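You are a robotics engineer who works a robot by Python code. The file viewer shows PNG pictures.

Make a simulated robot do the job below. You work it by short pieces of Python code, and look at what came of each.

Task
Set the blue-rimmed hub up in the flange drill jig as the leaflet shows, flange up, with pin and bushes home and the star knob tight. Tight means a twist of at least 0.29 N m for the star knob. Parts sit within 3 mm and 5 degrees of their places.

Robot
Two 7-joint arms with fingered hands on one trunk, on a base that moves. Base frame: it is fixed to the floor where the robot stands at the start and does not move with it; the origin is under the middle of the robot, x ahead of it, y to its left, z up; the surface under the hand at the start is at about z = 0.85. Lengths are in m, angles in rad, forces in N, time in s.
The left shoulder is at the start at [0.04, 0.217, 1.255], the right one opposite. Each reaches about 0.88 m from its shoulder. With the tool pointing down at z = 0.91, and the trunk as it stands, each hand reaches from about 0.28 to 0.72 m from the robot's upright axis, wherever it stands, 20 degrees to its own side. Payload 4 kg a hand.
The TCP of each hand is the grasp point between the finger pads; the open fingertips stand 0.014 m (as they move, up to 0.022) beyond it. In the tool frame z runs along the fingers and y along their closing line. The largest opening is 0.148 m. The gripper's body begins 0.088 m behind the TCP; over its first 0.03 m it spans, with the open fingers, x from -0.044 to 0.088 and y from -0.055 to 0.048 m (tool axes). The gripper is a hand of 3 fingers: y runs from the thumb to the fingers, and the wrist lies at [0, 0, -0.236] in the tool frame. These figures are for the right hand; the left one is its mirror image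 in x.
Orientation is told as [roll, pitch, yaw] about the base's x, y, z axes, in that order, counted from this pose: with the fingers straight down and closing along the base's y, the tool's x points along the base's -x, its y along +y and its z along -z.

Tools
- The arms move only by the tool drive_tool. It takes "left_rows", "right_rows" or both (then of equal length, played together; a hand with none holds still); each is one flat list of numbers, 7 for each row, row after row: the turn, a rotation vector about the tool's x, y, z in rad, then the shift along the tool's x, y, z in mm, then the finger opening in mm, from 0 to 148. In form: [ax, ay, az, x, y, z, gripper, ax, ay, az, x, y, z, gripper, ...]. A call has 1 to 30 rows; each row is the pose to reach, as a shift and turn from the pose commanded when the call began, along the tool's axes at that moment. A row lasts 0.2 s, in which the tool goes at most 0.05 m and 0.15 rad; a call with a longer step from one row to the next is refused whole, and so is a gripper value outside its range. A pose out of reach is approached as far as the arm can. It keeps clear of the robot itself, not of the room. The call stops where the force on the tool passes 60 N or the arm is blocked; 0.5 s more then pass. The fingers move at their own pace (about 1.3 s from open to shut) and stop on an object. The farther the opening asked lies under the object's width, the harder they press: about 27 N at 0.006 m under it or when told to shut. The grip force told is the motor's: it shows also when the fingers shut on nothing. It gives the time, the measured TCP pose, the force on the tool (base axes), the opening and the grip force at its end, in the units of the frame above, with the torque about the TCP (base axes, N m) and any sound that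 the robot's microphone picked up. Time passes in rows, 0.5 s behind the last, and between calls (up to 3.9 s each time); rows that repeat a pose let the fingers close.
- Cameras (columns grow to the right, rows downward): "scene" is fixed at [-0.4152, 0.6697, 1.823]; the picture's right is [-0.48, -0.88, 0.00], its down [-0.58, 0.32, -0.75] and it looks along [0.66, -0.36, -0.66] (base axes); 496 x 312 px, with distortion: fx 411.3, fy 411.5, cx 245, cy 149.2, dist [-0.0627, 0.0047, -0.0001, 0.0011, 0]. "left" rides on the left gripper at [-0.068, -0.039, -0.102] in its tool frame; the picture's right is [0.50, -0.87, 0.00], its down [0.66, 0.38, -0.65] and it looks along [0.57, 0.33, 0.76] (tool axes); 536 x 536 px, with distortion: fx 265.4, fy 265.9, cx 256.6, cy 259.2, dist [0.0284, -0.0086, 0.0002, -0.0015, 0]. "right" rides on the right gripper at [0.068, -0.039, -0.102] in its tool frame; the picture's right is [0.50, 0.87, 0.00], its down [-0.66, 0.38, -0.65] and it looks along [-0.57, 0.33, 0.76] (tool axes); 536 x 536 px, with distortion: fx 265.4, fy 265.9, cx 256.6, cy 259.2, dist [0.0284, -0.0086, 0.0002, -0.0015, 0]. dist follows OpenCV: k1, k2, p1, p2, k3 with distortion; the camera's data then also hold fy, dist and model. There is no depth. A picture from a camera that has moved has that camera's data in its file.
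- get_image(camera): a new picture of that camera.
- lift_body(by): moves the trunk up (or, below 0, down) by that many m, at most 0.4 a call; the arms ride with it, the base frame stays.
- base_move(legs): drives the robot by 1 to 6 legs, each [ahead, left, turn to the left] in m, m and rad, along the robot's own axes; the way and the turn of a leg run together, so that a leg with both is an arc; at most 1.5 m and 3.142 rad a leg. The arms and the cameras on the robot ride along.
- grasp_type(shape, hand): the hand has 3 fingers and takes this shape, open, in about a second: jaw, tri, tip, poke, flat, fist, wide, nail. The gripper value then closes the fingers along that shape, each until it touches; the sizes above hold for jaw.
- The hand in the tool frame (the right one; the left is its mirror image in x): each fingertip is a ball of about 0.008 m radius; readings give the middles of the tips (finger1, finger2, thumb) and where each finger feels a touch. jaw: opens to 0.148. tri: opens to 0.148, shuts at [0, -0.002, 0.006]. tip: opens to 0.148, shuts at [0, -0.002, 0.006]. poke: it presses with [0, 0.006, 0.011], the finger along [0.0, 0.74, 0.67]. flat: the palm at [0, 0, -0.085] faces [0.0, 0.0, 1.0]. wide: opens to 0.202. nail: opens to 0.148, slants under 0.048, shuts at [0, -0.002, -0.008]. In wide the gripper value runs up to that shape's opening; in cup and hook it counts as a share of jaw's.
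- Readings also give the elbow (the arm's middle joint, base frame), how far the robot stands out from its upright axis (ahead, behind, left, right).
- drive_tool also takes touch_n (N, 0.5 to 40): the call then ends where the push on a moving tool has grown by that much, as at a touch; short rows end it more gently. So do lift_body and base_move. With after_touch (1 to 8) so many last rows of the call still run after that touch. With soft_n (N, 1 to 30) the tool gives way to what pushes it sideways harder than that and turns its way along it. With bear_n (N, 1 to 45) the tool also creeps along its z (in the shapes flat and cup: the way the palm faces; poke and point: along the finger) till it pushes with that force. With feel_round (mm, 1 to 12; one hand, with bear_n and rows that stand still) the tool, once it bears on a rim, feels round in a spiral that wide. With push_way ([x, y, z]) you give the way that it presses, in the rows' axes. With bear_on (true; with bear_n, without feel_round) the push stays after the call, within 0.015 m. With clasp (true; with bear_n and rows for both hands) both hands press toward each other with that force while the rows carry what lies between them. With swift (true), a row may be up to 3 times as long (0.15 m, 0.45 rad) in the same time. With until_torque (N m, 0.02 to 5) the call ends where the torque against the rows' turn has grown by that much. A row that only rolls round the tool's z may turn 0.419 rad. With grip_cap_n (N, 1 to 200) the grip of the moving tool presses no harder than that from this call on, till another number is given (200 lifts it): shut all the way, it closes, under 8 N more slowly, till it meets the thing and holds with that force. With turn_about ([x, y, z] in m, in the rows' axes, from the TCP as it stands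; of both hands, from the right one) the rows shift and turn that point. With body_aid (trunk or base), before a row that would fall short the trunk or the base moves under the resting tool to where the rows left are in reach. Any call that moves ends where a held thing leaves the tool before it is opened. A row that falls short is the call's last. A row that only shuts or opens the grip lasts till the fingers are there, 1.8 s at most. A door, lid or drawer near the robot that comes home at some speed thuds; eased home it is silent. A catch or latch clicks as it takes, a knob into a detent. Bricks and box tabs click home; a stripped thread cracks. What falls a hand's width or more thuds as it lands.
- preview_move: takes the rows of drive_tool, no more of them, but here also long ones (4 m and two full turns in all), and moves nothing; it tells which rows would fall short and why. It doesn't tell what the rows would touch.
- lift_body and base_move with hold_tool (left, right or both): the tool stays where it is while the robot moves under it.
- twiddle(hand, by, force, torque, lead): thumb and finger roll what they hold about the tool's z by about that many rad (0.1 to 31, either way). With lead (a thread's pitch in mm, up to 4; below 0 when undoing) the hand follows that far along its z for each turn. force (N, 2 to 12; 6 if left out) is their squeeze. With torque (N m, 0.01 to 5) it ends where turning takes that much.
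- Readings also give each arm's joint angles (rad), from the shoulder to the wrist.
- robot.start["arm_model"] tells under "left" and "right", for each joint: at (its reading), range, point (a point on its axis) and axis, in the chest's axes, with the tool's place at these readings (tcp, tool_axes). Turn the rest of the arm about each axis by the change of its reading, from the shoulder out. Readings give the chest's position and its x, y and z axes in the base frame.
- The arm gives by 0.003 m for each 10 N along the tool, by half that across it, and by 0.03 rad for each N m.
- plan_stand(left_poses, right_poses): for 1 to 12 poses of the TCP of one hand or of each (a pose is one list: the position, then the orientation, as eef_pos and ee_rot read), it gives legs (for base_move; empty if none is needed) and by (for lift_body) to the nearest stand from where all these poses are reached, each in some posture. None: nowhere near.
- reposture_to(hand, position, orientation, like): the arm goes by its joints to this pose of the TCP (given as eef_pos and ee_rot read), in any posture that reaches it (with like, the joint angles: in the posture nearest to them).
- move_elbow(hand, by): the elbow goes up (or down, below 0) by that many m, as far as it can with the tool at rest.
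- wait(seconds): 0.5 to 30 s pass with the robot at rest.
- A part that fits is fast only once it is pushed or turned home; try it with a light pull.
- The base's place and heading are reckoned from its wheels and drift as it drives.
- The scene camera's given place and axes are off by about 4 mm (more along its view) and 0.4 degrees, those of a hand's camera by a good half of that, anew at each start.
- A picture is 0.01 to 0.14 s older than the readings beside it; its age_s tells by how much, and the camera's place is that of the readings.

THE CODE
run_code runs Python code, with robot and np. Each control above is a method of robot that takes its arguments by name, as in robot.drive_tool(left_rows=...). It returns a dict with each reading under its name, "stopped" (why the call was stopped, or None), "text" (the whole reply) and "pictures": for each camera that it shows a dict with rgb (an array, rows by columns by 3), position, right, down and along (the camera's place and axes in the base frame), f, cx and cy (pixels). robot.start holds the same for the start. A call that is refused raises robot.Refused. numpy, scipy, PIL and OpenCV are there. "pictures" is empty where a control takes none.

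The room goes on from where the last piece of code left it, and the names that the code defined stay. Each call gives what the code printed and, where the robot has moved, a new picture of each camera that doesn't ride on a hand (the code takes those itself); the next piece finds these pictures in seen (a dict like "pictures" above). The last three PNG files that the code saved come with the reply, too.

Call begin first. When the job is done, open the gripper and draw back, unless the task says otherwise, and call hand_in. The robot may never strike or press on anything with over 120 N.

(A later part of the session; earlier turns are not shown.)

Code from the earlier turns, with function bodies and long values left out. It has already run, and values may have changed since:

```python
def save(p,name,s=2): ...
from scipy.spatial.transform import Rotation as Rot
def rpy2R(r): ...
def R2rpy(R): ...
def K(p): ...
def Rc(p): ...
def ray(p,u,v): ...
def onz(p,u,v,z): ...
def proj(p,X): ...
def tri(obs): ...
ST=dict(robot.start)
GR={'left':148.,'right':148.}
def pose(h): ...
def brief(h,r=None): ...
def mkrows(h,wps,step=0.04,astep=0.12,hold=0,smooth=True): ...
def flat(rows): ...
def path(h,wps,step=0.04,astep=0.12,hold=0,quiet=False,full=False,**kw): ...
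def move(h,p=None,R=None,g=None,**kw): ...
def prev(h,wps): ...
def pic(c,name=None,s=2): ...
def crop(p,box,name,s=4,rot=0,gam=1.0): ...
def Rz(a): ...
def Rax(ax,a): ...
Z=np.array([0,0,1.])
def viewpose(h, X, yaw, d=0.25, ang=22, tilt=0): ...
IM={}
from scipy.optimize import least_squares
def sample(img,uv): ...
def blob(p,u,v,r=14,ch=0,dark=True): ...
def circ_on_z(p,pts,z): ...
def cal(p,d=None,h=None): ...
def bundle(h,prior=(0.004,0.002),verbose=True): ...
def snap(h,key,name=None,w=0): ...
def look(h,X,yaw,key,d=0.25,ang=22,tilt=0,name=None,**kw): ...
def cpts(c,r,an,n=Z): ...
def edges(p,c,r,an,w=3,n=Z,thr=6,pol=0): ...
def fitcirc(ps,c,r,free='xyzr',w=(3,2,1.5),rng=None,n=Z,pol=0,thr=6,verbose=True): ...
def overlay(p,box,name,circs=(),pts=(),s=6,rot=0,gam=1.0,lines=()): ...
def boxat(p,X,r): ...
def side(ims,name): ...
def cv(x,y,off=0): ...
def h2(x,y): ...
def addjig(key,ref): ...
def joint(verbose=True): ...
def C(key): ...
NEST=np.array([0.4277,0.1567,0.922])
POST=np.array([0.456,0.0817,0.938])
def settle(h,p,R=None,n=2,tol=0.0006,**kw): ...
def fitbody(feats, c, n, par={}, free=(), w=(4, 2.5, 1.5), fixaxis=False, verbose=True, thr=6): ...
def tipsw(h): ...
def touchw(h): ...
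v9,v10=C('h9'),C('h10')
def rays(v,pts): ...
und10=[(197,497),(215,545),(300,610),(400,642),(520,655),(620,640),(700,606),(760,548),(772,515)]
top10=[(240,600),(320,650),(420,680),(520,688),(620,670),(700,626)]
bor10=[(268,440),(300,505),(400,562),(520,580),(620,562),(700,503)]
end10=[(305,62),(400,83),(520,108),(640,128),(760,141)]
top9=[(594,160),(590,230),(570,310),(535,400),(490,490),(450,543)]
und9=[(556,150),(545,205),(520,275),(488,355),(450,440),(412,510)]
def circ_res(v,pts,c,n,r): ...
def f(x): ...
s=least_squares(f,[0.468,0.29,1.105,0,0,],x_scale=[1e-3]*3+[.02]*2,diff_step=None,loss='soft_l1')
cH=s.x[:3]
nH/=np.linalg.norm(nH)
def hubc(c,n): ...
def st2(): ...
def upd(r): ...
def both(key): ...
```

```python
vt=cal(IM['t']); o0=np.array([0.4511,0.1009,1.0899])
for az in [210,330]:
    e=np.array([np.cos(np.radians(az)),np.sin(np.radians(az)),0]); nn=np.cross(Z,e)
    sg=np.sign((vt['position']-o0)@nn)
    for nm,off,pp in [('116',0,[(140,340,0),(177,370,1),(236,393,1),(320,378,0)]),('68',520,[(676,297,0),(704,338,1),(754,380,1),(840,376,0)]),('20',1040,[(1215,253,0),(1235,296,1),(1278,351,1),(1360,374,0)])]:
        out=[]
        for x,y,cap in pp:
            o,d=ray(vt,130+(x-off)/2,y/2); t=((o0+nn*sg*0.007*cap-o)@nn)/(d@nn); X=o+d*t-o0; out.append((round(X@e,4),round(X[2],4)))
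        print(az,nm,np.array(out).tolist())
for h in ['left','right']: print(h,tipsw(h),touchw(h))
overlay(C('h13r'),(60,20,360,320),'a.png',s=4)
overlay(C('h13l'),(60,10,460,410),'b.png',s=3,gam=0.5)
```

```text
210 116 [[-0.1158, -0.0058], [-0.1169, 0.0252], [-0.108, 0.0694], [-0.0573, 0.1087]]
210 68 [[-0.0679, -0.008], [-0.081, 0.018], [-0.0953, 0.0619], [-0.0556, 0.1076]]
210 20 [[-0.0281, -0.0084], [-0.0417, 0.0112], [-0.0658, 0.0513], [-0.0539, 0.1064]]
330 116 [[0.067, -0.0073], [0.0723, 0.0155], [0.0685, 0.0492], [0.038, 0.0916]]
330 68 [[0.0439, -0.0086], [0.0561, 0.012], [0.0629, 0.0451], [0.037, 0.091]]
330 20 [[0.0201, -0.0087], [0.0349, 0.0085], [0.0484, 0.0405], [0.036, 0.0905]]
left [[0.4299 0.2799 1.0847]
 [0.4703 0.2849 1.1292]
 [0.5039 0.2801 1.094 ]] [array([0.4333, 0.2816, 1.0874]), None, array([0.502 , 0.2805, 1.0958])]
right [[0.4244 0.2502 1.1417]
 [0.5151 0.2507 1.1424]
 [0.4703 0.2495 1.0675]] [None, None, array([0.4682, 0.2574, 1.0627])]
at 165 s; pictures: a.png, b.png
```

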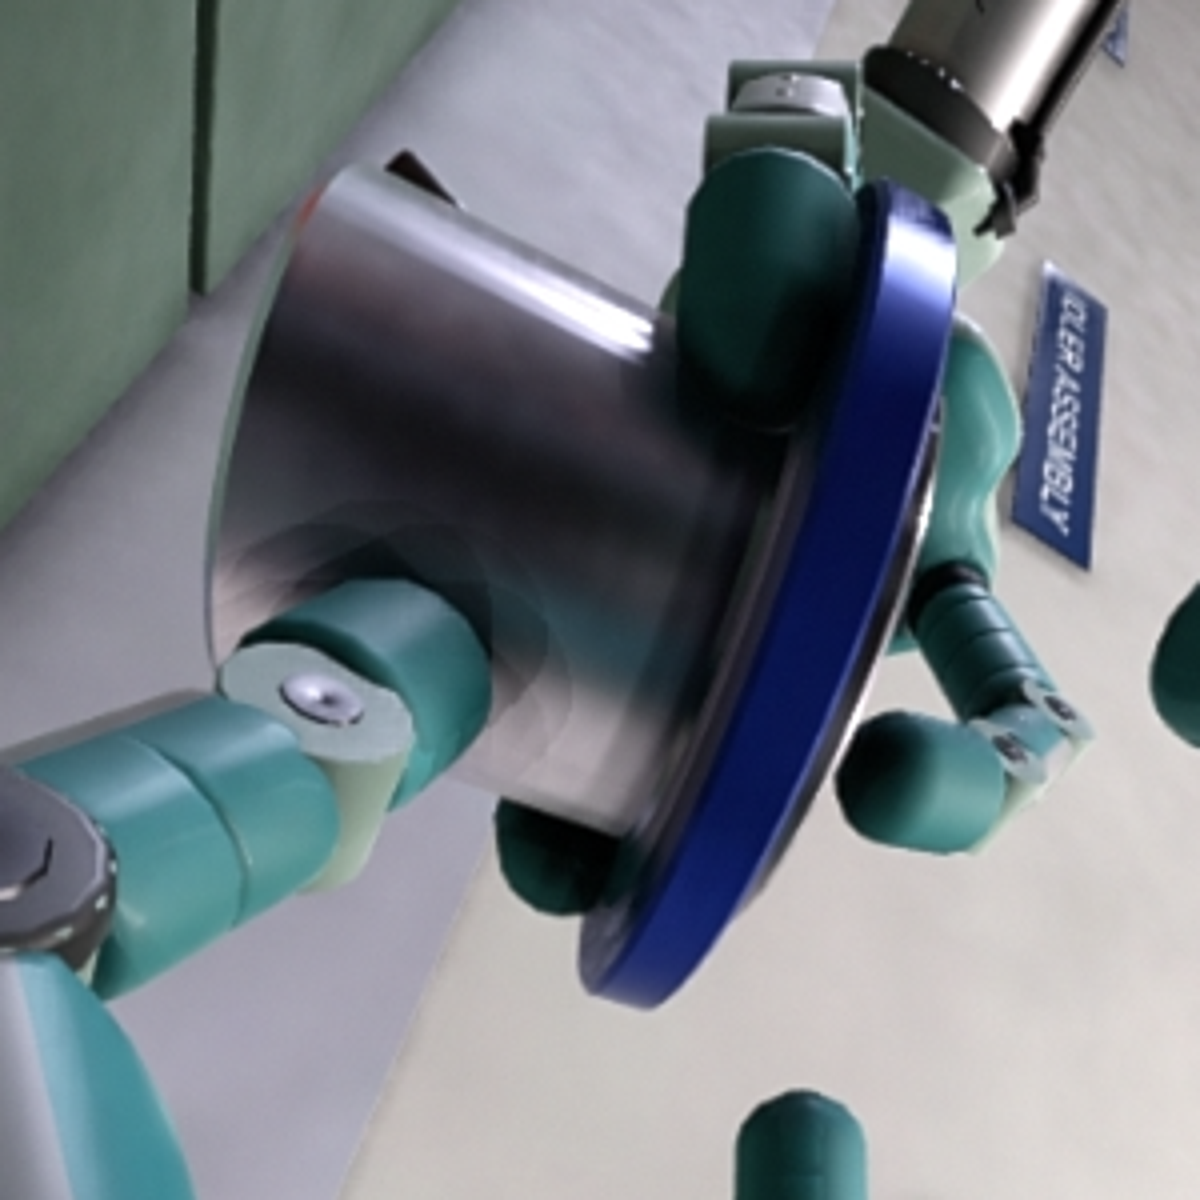

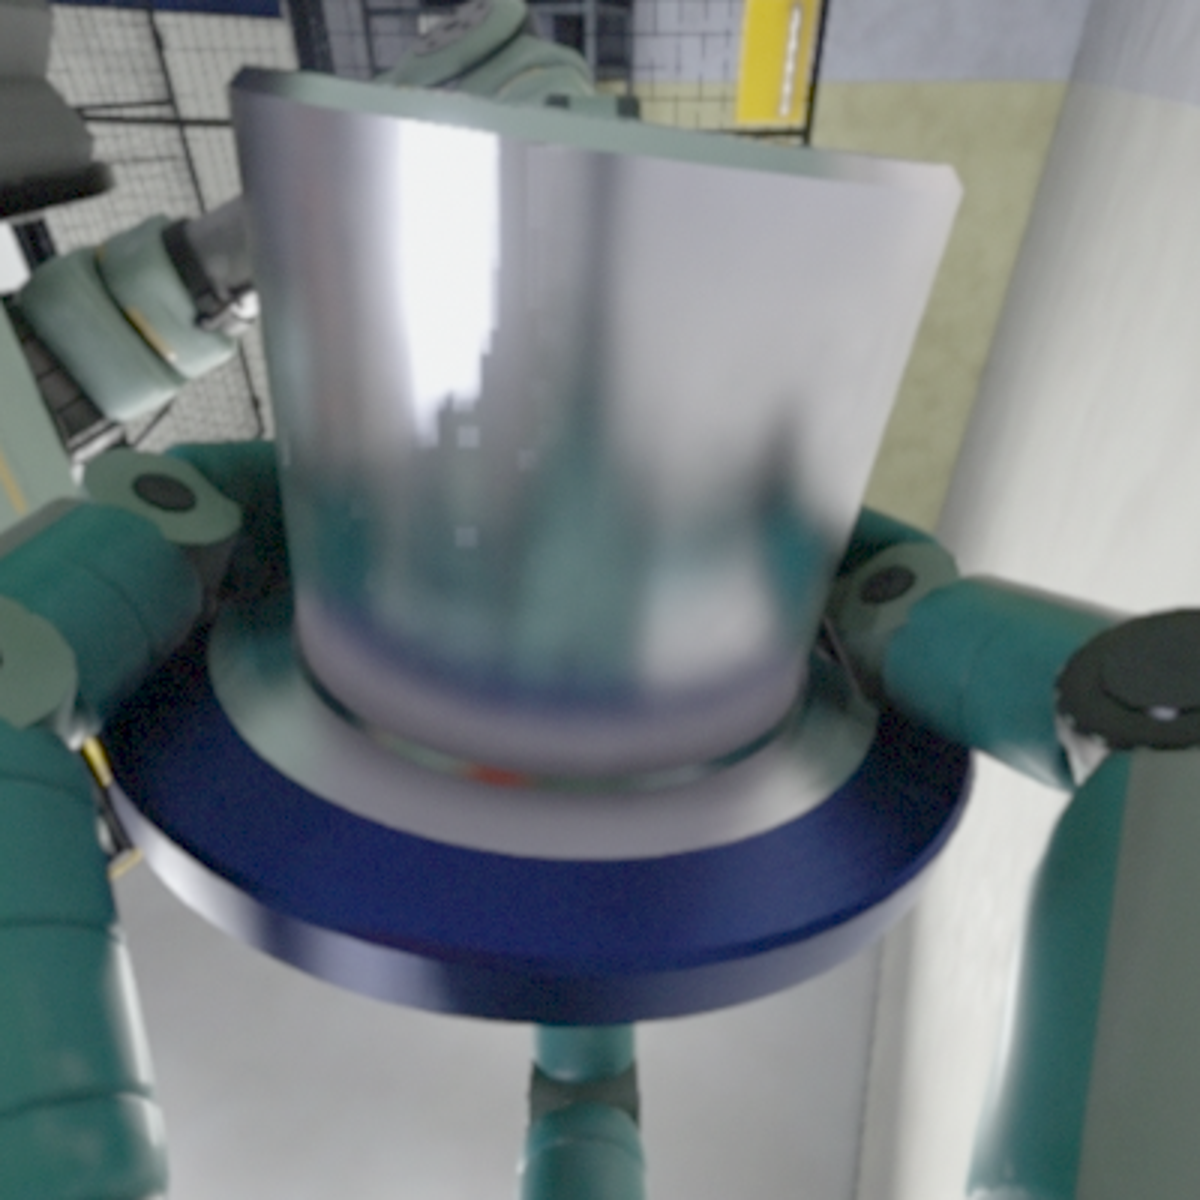

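```python
def pivot(h,pv,Rw,shift=(0,0,0),**kw):
    p,R=pose(h); return move(h,pv+Rw@(p-pv)+np.array(shift),Rw@R,**kw)
print(pose('left')[1][:,2])
t=tipsw('left'); pv=(t[0]+t[2])/2+[0,0,0.003]
r=pivot('left',pv,Rax([1,0,0],7)@Rax([0,1,0],2.5),astep=0.03,quiet=True)
st2(); both('h14'); print(pose('left')[1][:,2],tipsw('left'))
```

```text
[ 0.0074 -0.9999 -0.0143]
left t 166.4 pos [0.4708 0.2814 1.116 ] rot [1.333 0.998 2.942] F [-0.4, 2.2, -17.9] T [-0.02, -0.04, 0.0] w 0.0619 gf 13.7 stop: None
   meanF None tips [[-0.0439, 0.0193, 0.0047], [0.0141, 0.0079, -0.0002], [-0.0007, -0.04, 0.0055]] touch [[-0.0414, 0.0186, 0.0041], None, [0.0013, -0.036, 0.0056]]
right t 166.4 pos [0.4702 0.2433 1.1114] rot [ 1.562 -0.008  0.001] F [-0.7, -1.4, 0.9] T [-0.14, -0.02, 0.03] w 0.0893 gf 0.1 stop: None
   meanF None tips [[0.0455, 0.0263, 0.006], [-0.0452, 0.0261, 0.0063], [-0.0003, -0.0531, 0.0052]] touch [None, None, [0.0028, -0.0576, 0.0134]]
[ 0.0013 -0.9918 -0.1277] [[0.4311 0.2801 1.0887]
 [0.4716 0.2795 1.132 ]
 [0.5043 0.2788 1.0936]]
at 166 s; pictures: scene, a.png
```

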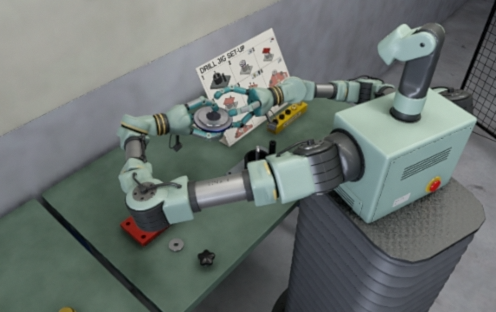

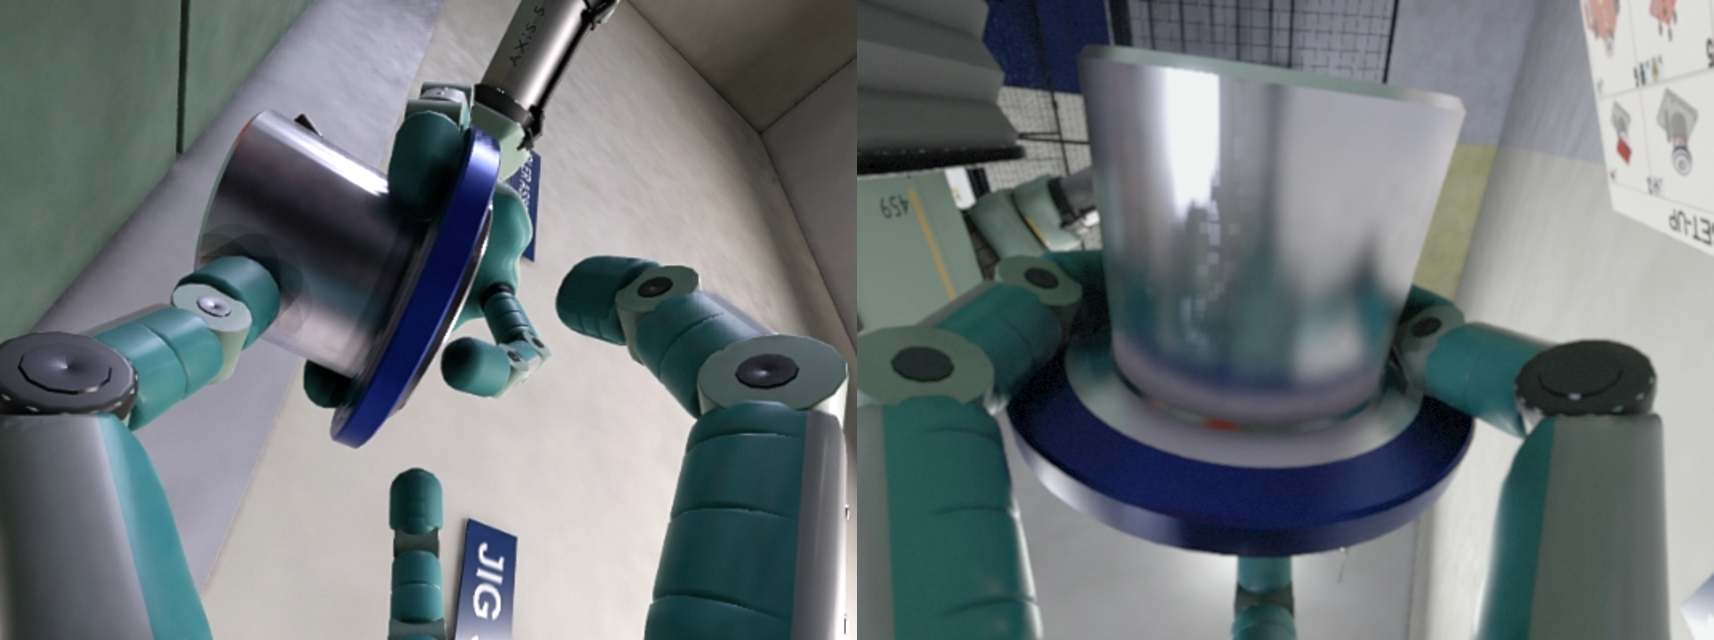

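```python
t=tipsw('left'); pv=(t[0]+t[2])/2+[0,0,0.003]
r=pivot('left',pv,Rax([1,0,0],6)@Rax([0,1,0],2.5),astep=0.03,hold=2,quiet=True)
st2(); both('h15'); print(pose('left')[1][:,2],tipsw('left'))
```

```text
left t 167.7 pos [0.472  0.2779 1.1177] rot [1.187 0.934 2.821] F [0.5, -0.6, -18.3] T [-0.19, -0.12, 0.01] w 0.0619 gf 14.2 stop: None
   meanF [-0.21, -0.07, -17.94] tips [[-0.0427, 0.0204, 0.0046], [0.0141, 0.0079, -0.0002], [-0.0007, -0.04, 0.0055]] touch [[-0.0401, 0.02, 0.0047], None, [0.0002, -0.0361, 0.0055]]
right t 167.7 pos [0.4684 0.2449 1.11  ] rot [ 1.558 -0.006  0.001] F [-0.1, 0.5, 0.9] T [0.01, -0.02, -0.01] w 0.0879 gf 0.1 stop: None
   meanF [0.01, 0.25, -0.03] tips [[0.0455, 0.0263, 0.006], [-0.0452, 0.0261, 0.0063], [-0.0003, -0.0516, 0.0056]] touch None
[-0.0065 -0.9749 -0.2227] [[0.431  0.279  1.0936]
 [0.4734 0.2745 1.1334]
 [0.5046 0.2775 1.0939]]
at 168 s; pictures: scene, a.png
```

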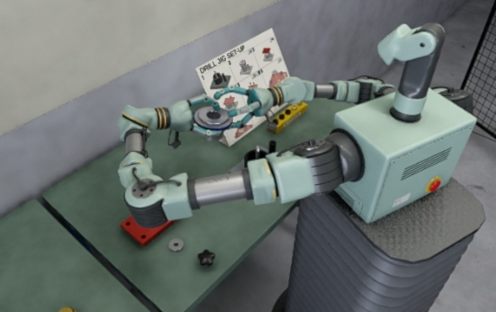

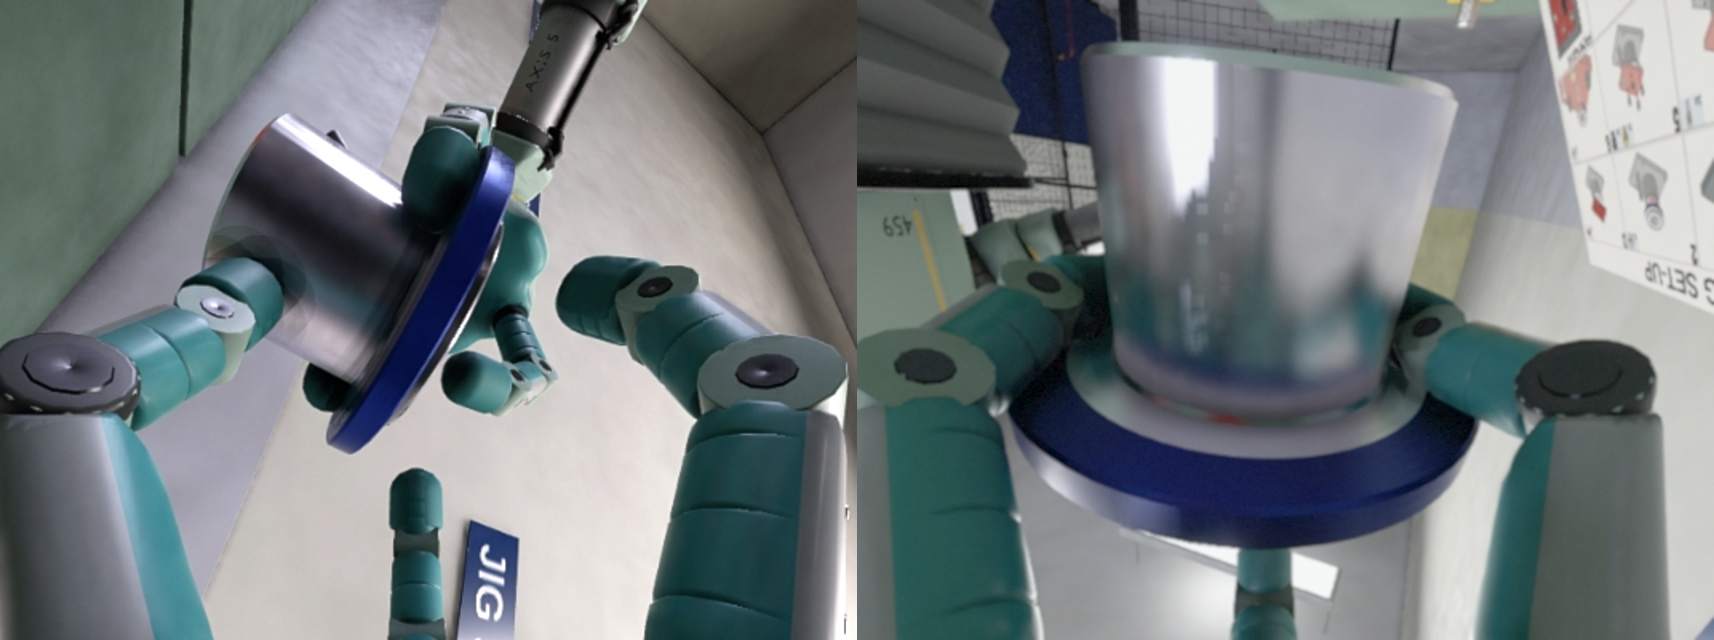

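```python
HPAR=dict(top=0.016,rim=0.010,rr=0.0565,rf=0.043,rb=0.021,bor=0.045,boss=0.0335,end=-0.052,und=0.0)
def hubfitL(key,c,n,free=(),w=(8,4,2)):
    vl=C(key+'l'); ft=[(vl,0,'bor',[(-60,60)]),(vl,'rim','rr',[(-40,40)]),(vl,'end','boss',[(-70,70)]),(vl,0,'rr',[(-50,50)])]
    if key+'r' in IM: ft+=[(C(key+'r'),'rim','rr',[(-55,55)]),(C(key+'r'),0,'rr',[(-55,55)])]
    c,n,par,cs=fitbody(ft,c,n,HPAR,free,w=w,thr=4)
    ims=[overlay(vl,(0,0,536,400),None,cs[:4],s=1.6,gam=0.6)]
    if key+'r' in IM: ims.append(overlay(C(key+'r'),(0,0,536,400),None,cs,s=1.6))
    side(ims,'a.png'); return c,n,par
cH,nH,par=hubfitL('h15',[0.469,0.289,1.101],[0,-0.13,1])
upd(robot.wait(seconds=2)); st2(); both('h16')
cH,nH,par=hubfitL('h16',cH,nH,free=['end','bor','rr'])
```

```text
c [0.4694 0.2898 1.0987] n [-0.0031 -0.0961  0.9954] {'top': 0.016, 'rim': 0.01, 'rr': 0.0565, 'rf': 0.043, 'rb': 0.021, 'bor': 0.045, 'boss': 0.0335, 'end': -0.052, 'und': 0.0} [5, 8, 4, 8, 22, 20] res 0.32
left t 169.7 pos [0.472  0.278  1.1175] rot [1.185 0.934 2.821] F [-0.2, 0.0, -17.2] T [-0.17, -0.07, -0.01] w 0.0622 gf 14.0 stop: None
   meanF [0.04, -0.11, -17.64] tips [[-0.0427, 0.0204, 0.0046], [0.0141, 0.0079, -0.0002], [-0.0007, -0.04, 0.0055]] touch [[-0.0392, 0.0196, 0.0036], None, [-0.0006, -0.0359, 0.0051]]
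right t 169.7 pos [0.4685 0.2448 1.11  ] rot [ 1.558 -0.006  0.001] F [-0.4, -0.6, -0.1] T [0.04, 0.01, 0.01] w 0.0879 gf 0.0 stop: None
   meanF [-0.04, 0.03, 0.02] tips [[0.0455, 0.0263, 0.006], [-0.0452, 0.0261, 0.0063], [-0.0003, -0.0516, 0.0056]] touch None
c [0.4669 0.2897 1.0983] n [-0.0157 -0.091   0.9957] {'top': 0.016, 'rim': 0.01, 'rr': 0.0563, 'rf': 0.043, 'rb': 0.021, 'bor': 0.0432, 'boss': 0.0335, 'end': -0.0536, 'und': 0.0} [31, 4, 32, 21, 22, 20] res 0.26
at 170 s; pictures: scene, a.png
```

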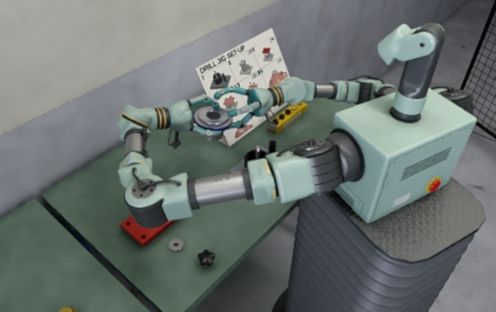

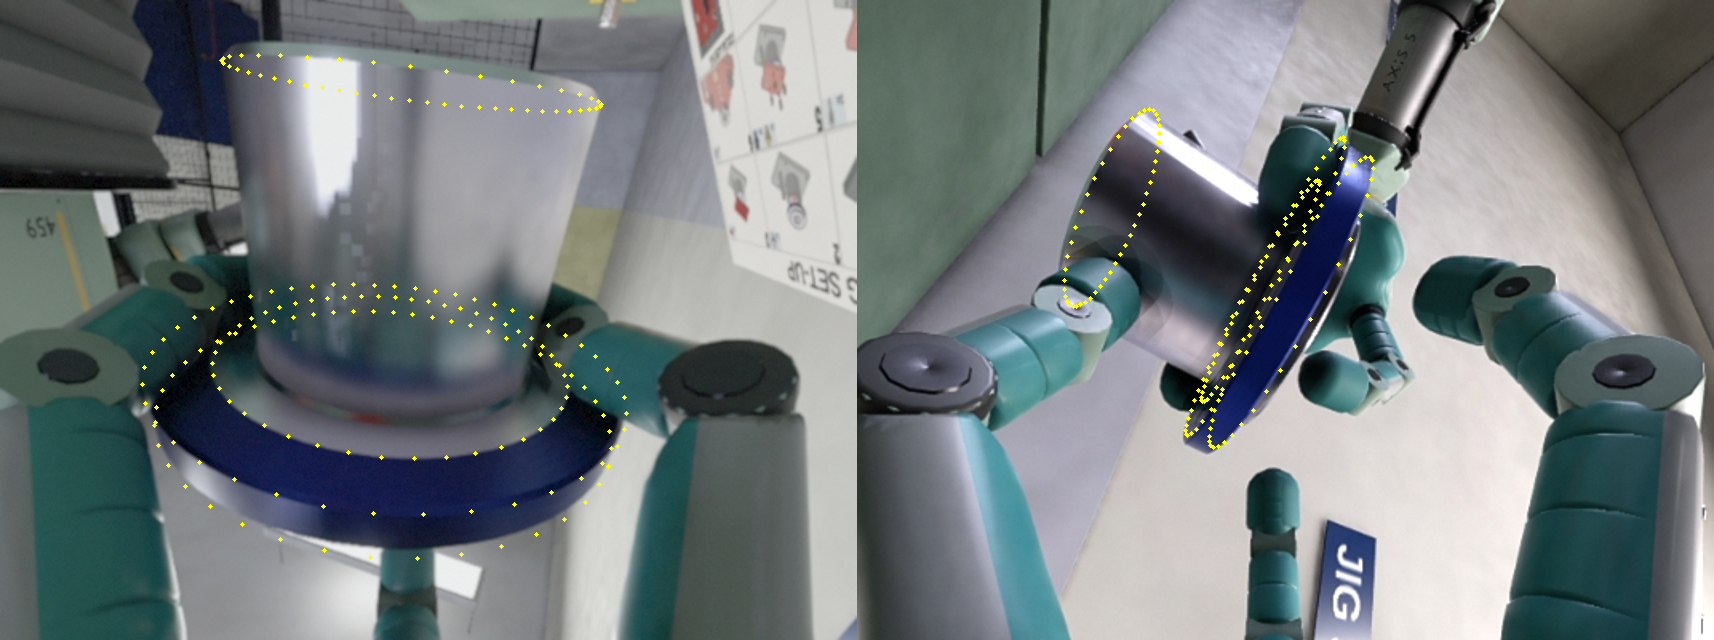

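```python
rp,rR=pose('right')
move('right',rp+[0,-0.012,0],step=0.004,hold=1,quiet=True); st2()
if ST['left_ft_force'][2]<-14 and not ST['stopped']:
    move('right',[0.46,0.08,1.13],step=0.02,quiet=True)
    p,R=viewpose('right',NEST+[0,0,0.03],15,d=0.27,ang=40,tilt=25)
    print(p,R[:,2]); prev('right',[([0.42,0.0,1.10],None,None),(p,R,None)])
    st2(); snap('left','h17l'); snap('right','h17r','b.png')
    overlay(IM['h17l'],(0,0,536,400),'a.png',s=1.6,gam=0.6)
```

```text
left t 170.7 pos [0.4719 0.278  1.1176] rot [1.185 0.934 2.821] F [0.1, 0.1, -17.6] T [-0.19, -0.06, 0.0] w 0.0622 gf 14.0 stop: None
   meanF None tips [[-0.0427, 0.0204, 0.0046], [0.0141, 0.0079, -0.0002], [-0.0007, -0.04, 0.0055]] touch [[-0.0408, 0.02, 0.0038], None, [0.0007, -0.0362, 0.005]]
right t 170.7 pos [0.47   0.2318 1.1091] rot [ 1.558 -0.006  0.001] F [-0.2, -0.7, -0.5] T [0.0, 0.02, -0.01] w 0.0879 gf 0.1 stop: None
   meanF None tips [[0.0455, 0.0263, 0.006], [-0.0452, 0.0261, 0.0063], [-0.0003, -0.0516, 0.0056]] touch None
[0.3356 0.0642 1.0068] [ 0.2988  0.2988 -0.9063]
every row is in reach
right fingertips at the last pose, as now bent (base frame): [[0.29, 0.081, 0.991], [0.372, 0.099, 1.024], [0.354, 0.018, 0.991]]
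left t 173.3 pos [0.4719 0.2778 1.1176] rot [1.185 0.934 2.821] F [-0.7, 0.1, -17.4] T [-0.24, -0.08, -0.01] w 0.0622 gf 14.6 stop: None
   meanF None tips [[-0.0427, 0.0204, 0.0046], [0.0141, 0.0079, -0.0002], [-0.0007, -0.04, 0.0055]] touch [[-0.0402, 0.0193, 0.0042], None, [-0.0001, -0.0366, 0.0048]]
right t 173.3 pos [0.4583 0.081  1.1296] rot [ 1.558 -0.006  0.001] F [-0.5, 0.2, 0.2] T [0.0, -0.03, -0.02] w 0.0879 gf 0.1 stop: None
   meanF None tips [[0.0455, 0.0263, 0.006], [-0.0452, 0.0261, 0.0063], [-0.0003, -0.0516, 0.0056]] touch None
at 173 s; pictures: scene, b.png, a.png
```

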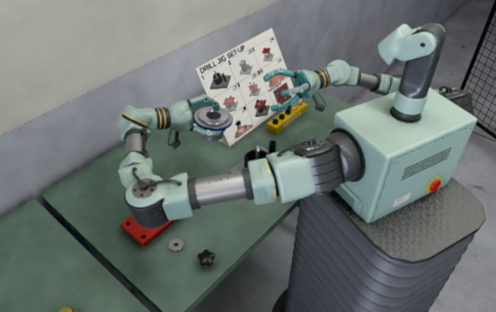

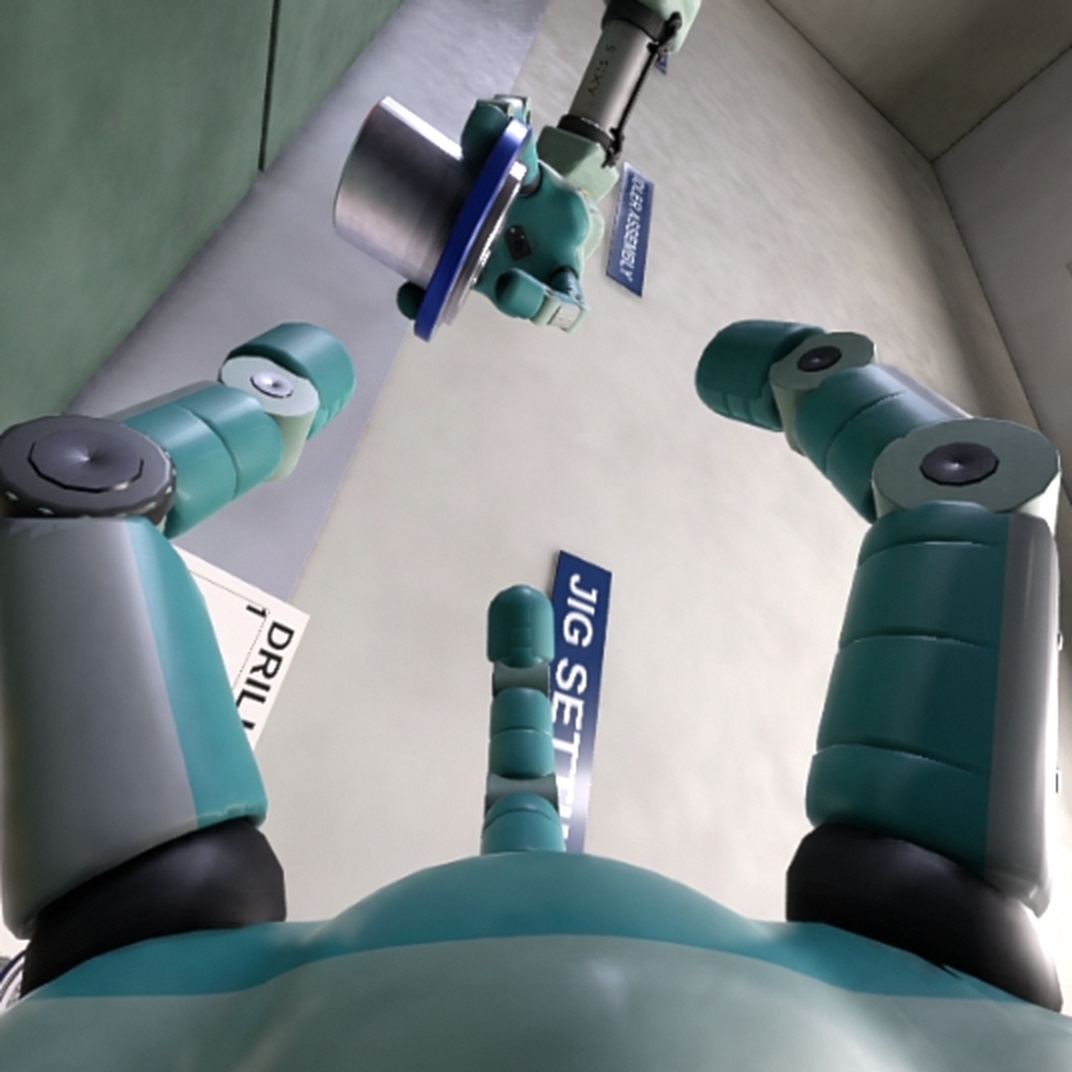

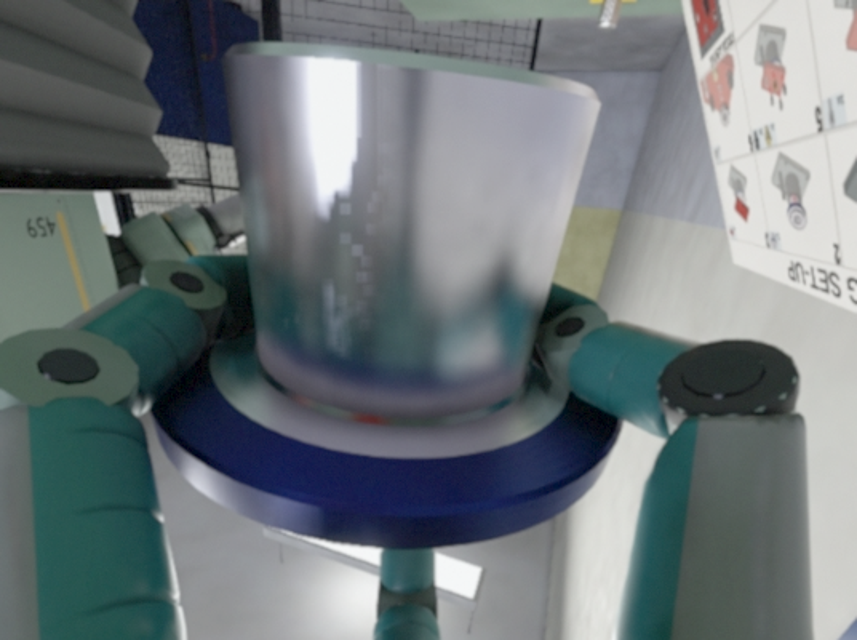

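```python
p,R=viewpose('right',NEST+[0,0,0.04],25,d=0.32,ang=33,tilt=27); print(p)
path('right',[([0.42,-0.03,1.12],None,148),(p,R,148)],step=0.03,astep=0.1,hold=1)
lp,lR=pose('left'); cT=lR.T@(cH-lp); nT=lR.T@nH   # hub in the left tool's frame
def hubw():
    p,R=pose('left'); return p+R@cT,R@nT
c,n=hubw(); e=c-n*0.056
tgt=np.array([NEST[0],NEST[1],0.995]); d=tgt-e; print(e,d)
prev('left',[(lp+d*[1,1,0],None,None),(lp+d,None,None),(lp+d-[0,0,0.10],None,None)])
```

```text
[0.3356 0.0247 1.0667]
right t 176.8 pos [0.3568 0.0149 1.0796] rot [ 0.554 -0.362  0.26 ] F [-0.9, 0.5, 1.1] T [-0.02, 0.01, -0.02] w 0.1479 gf 0.1 stop: None
[0.4678 0.2948 1.0425] [-0.0401 -0.1381 -0.0475]
every row is in reach
left fingertips at the last pose, as now bent (base frame): [[0.388, 0.142, 0.946], [0.431, 0.138, 0.986], [0.463, 0.141, 0.947]]
at 177 s; pictures: scene
```

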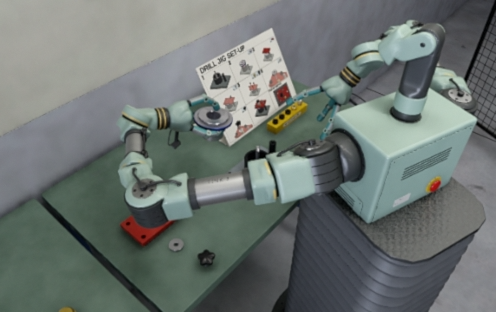

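```python
print([l for l in ST['text'].split('\n') if 'short' in l or 'reach' in l])
def smove(h,p,R=None,g=None,n=20,hold=1,quiet=False,**kw):
    # smooth (cosine) straight move
    p0,Ra=pose(h); R=Ra if R is None else R; g=GR[h] if g is None else g
    rv=Rot.from_matrix(Ra.T@R).as_rotvec(); d=Ra.T@(np.array(p)-p0)*1000
    rows=[list(rv*s)+list(d*s)+[g] for s in (1-np.cos(np.pi*np.arange(1,n+1)/n))/2]; rows+=[rows[-1]]*hold
    r=upd(robot.drive_tool(**{h+'_rows':flat(rows)},**kw)); GR[h]=g
    if not quiet: brief(h)
    return r
smove('left',lp+d,lR,n=22,hold=2); st2()
snap('left','h18l'); snap('right','h18r','b.png')
overlay(IM['h18l'],(0,0,536,400),'a.png',s=1.6,gam=0.6)
```

```text
['right hand out of reach, approached as far as the arm can: row 16 (row 16: joint 4 at its end (1 is at the shoulder); short by 0.009 m and 0.087 rad)']
left t 182.1 pos [0.4296 0.1396 1.0708] rot [1.177 0.931 2.814] F [0.1, 0.0, -18.0] T [-0.19, -0.1, -0.02] w 0.0619 gf 13.8 stop: None
left t 182.1 pos [0.4296 0.1396 1.0708] rot [1.177 0.931 2.814] F [0.1, 0.0, -18.0] T [-0.19, -0.1, -0.02] w 0.0619 gf 13.8 stop: None
   meanF [0.47, -0.13, -17.59] tips [[-0.0425, 0.0203, 0.0057], [0.0141, 0.0079, -0.0002], [-0.0007, -0.04, 0.0055]] touch [[-0.0391, 0.0198, 0.004], None, [0.0002, -0.0371, 0.0052]]
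right t 182.1 pos [0.3559 0.0136 1.0793] rot [ 0.554 -0.36   0.26 ] F [-0.1, 0.7, 0.0] T [0.0, 0.01, 0.01] w 0.1479 gf 0.1 stop: None
   meanF [0.18, 0.1, -0.23] tips [[0.0709, 0.0415, 0.006], [-0.0712, 0.0413, 0.0058], [0.0, -0.0822, 0.0061]] touch None
at 182 s; pictures: scene, b.png, a.png
```

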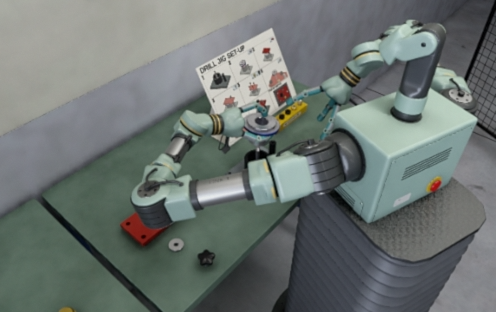

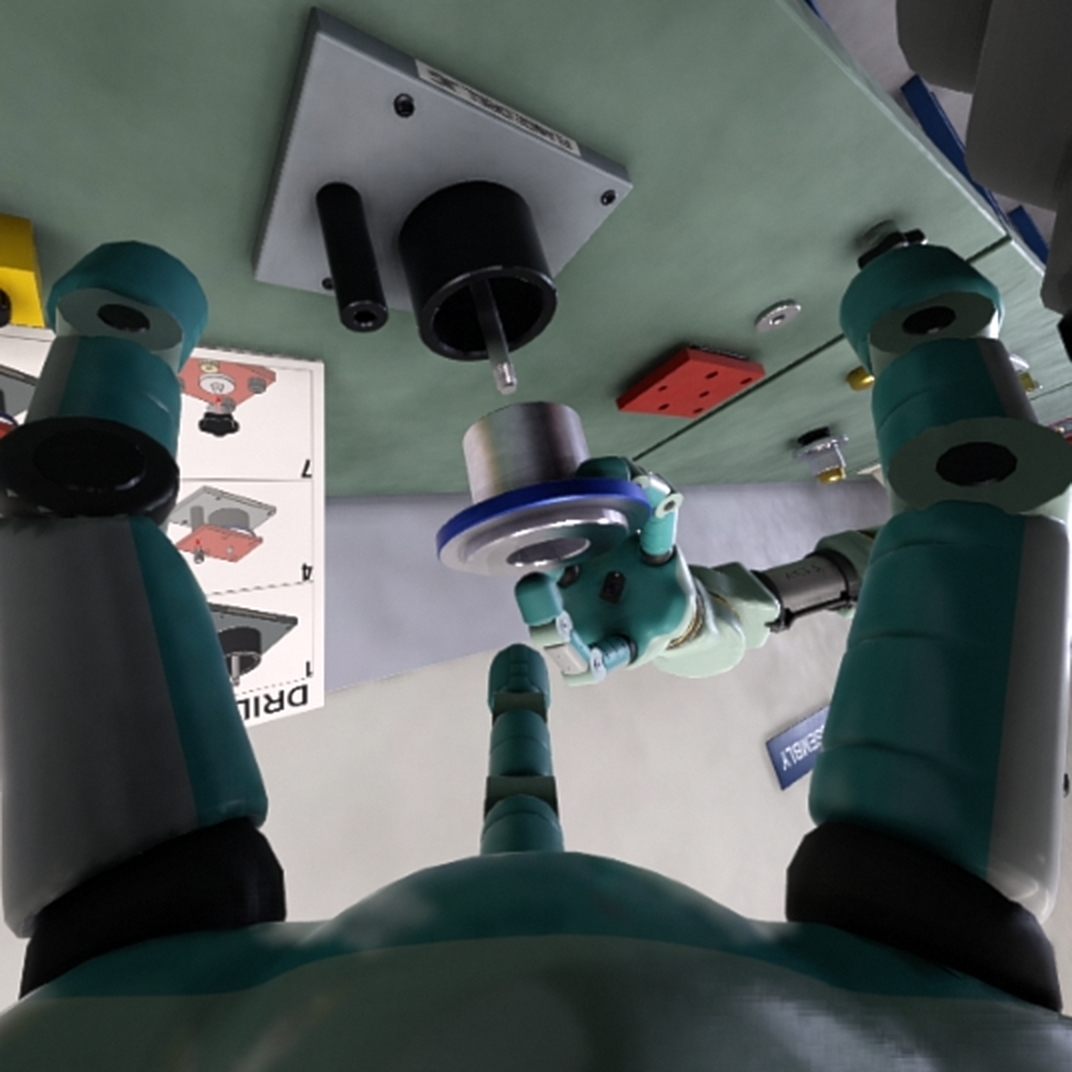

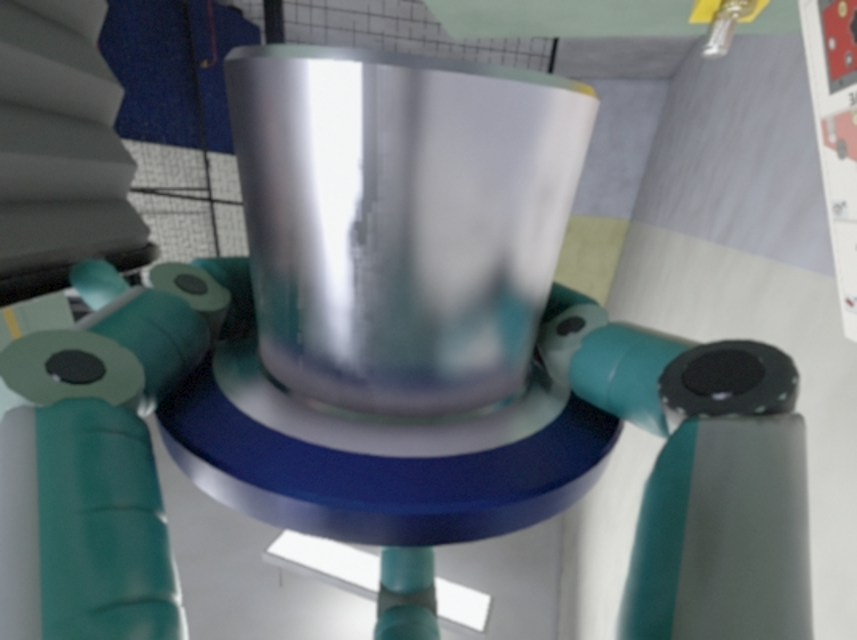

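```python
c,n=hubw(); e=c-n*0.056; print(e,n)
lp,lR=pose('left'); smove('left',lp+np.array([NEST[0],NEST[1],0.940])-e,lR,n=14,hold=2,touch_n=5)
upd(robot.wait(seconds=0.5)); st2()
snap('left','h19l'); snap('right','h19r')
c,n=hubw()
vr=C('h19r'); vl=C('h19l')
nestc=[np.r_[NEST,0.043],np.r_[POST,0.012]]
def hubc(c,n): return [np.r_[c,.0565,n],np.r_[c+n*.01,.0565,n],np.r_[c-n*.0536,.0335,n],np.r_[c+n*.016,.043,n],np.r_[c+n*.016,.021,n]]
overlay(vr,(150,90,350,290),'b.png',hubc(c,n)+nestc,s=6,rot=180)
overlay(vl,(60,0,460,400),'a.png',hubc(c,n)+nestc,s=3,gam=0.6,rot=180)
```

```text
[0.4273 0.1572 0.9973] [-0.0147 -0.0964  0.9952]
left t 186.0 pos [0.4318 0.1411 1.0135] rot [1.177 0.931 2.814] F [0.0, 0.4, -18.0] T [-0.18, -0.07, 0.0] w 0.0613 gf 14.1 stop: None
left t 186.5 pos [0.4318 0.141  1.0134] rot [1.177 0.931 2.814] F [0.1, 0.4, -17.3] T [-0.15, -0.1, -0.03] w 0.0613 gf 14.2 stop: None
   meanF [0.39, -0.03, -17.76] tips [[-0.0425, 0.0203, 0.0057], [0.0141, 0.0079, -0.0002], [-0.0007, -0.04, 0.0055]] touch [[-0.039, 0.0186, 0.0042], None, [0.0004, -0.0357, 0.0047]]
right t 186.5 pos [0.356  0.0134 1.079 ] rot [ 0.554 -0.36   0.26 ] F [0.1, 0.8, -0.3] T [0.0, -0.02, 0.03] w 0.1479 gf 0.0 stop: None
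   meanF [0.09, 0.01, 0.14] tips [[0.0709, 0.0415, 0.006], [-0.0712, 0.0413, 0.0058], [0.0, -0.0822, 0.0061]] touch None
at 187 s; pictures: scene, b.png, a.png
```

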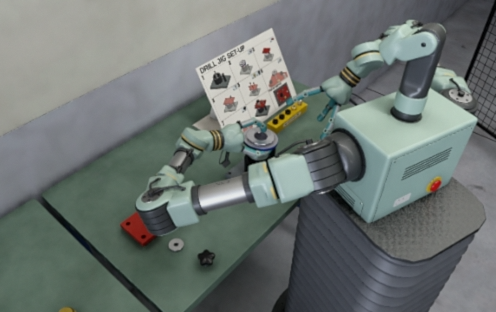

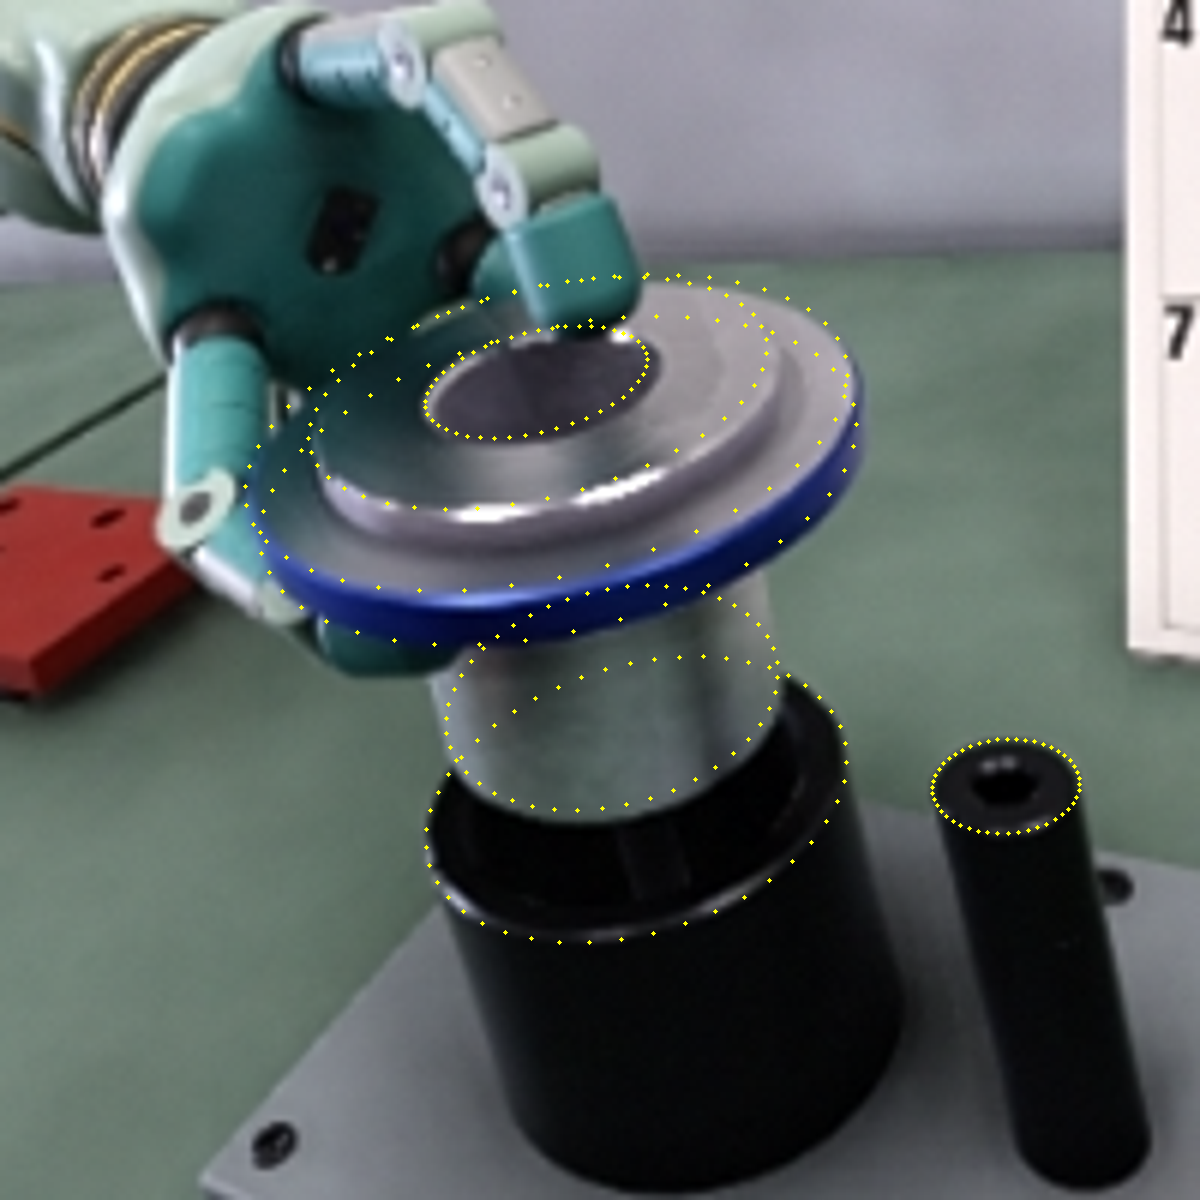

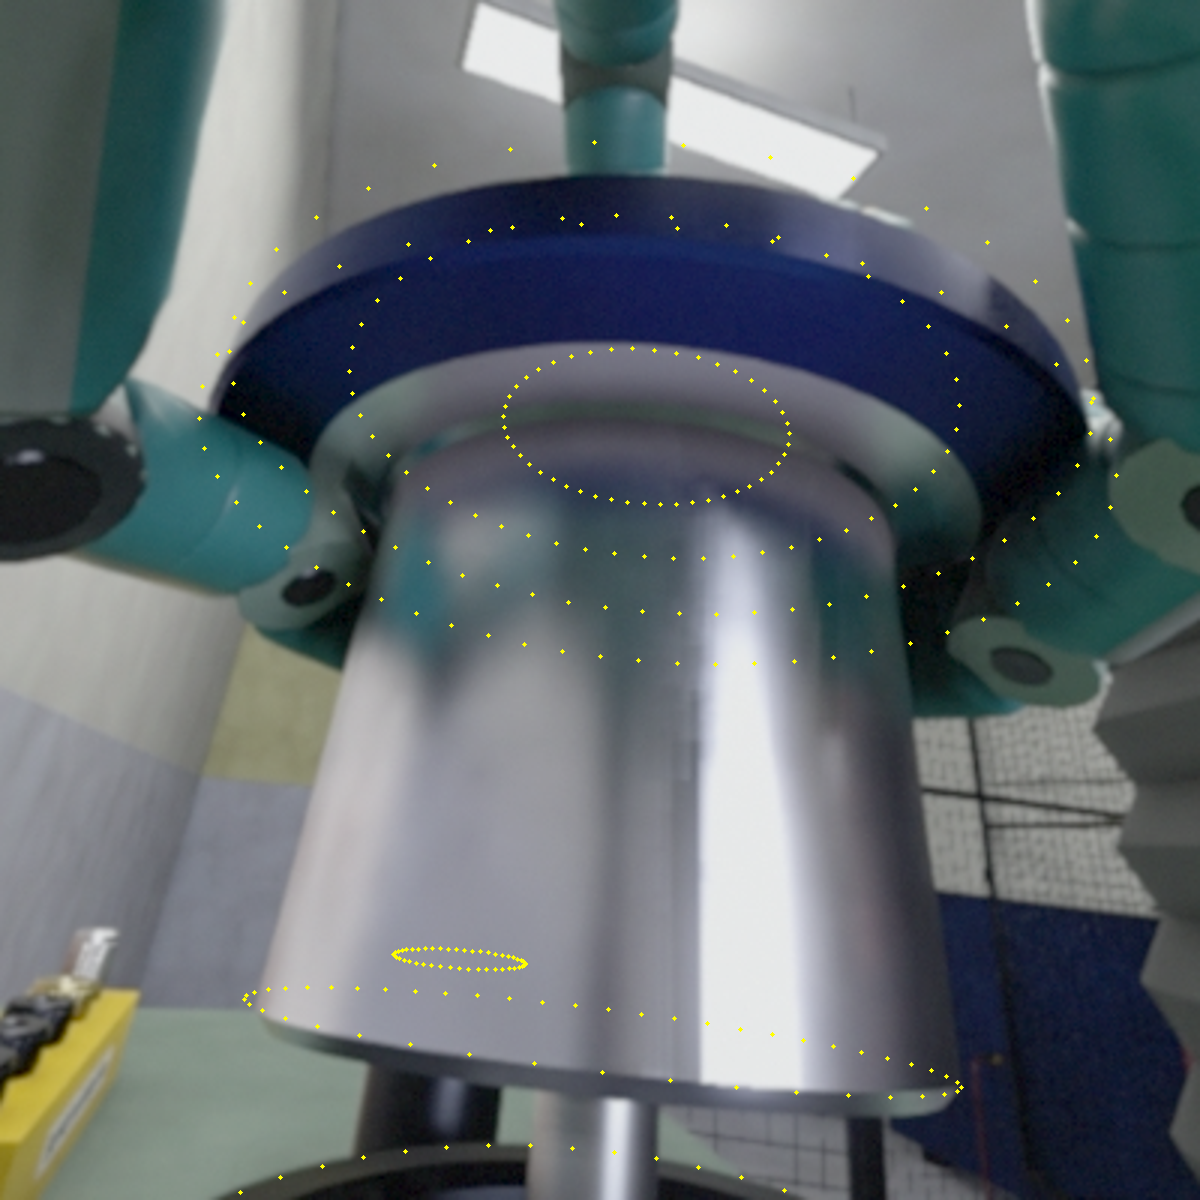

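```python
HPAR.update(rr=0.0565,bor=0.0445,end=-0.053,boss=0.0335,rim=0.009,top=0.015)
def hubfit2(key,c,n,free=(),w=(6,3,2),show=True):
    vl,vr=C(key+'l'),C(key+'r')
    ft=[(vl,0,'bor',[(-60,60)]),(vl,'end','boss',[(-70,70)]),(vl,'rim','rr',[(-40,40)]),(vl,0,'rr',[(-50,50)]),
        (vr,'rim','rr',[(-80,80)]),(vr,0,'rr',[(-30,80)]),(vr,'top','rb',[(-100,100)]),(vr,'end','boss',[(-50,50)])]
    c,n,par,cs=fitbody(ft,c,n,HPAR,free,w=w,thr=4)
    if show:
        overlay(vr,(150,90,350,290),'b.png',cs+nestc,s=5,rot=180)
        overlay(vl,(60,0,460,400),'a.png',cs[:4]+nestc,s=2.5,gam=0.6,rot=180)
    return c,n,par
c,n=hubw()
c,n,par=hubfit2('h19',c+[0,-0.002,-0.001],n,w=(8,4,2))
c,n,par=hubfit2('h19',c,n,free=['end','bor','rim','top','boss'],w=(3,2))
print(c-n*0.055-NEST)
```

```text
c [0.4287 0.1516 0.9948] n [ 0.001  -0.0932  0.9956] {'top': 0.015, 'rim': 0.009, 'rr': 0.0565, 'rf': 0.043, 'rb': 0.021, 'bor': 0.0445, 'boss': 0.0335, 'end': -0.053, 'und': 0.0} [30, 34, 18, 4, 40, 26, 51, 26] res 0.33
c [0.4287 0.1518 0.9951] n [-0.0002 -0.1006  0.9949] {'top': 0.0149, 'rim': 0.0079, 'rr': 0.0565, 'rf': 0.043, 'rb': 0.021, 'bor': 0.0436, 'boss': 0.0349, 'end': -0.0533, 'und': 0.0} [31, 30, 18, 13, 40, 27, 51, 26] res 0.22
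[0.001  0.0007 0.0184]
at 187 s; pictures: b.png, a.png
```

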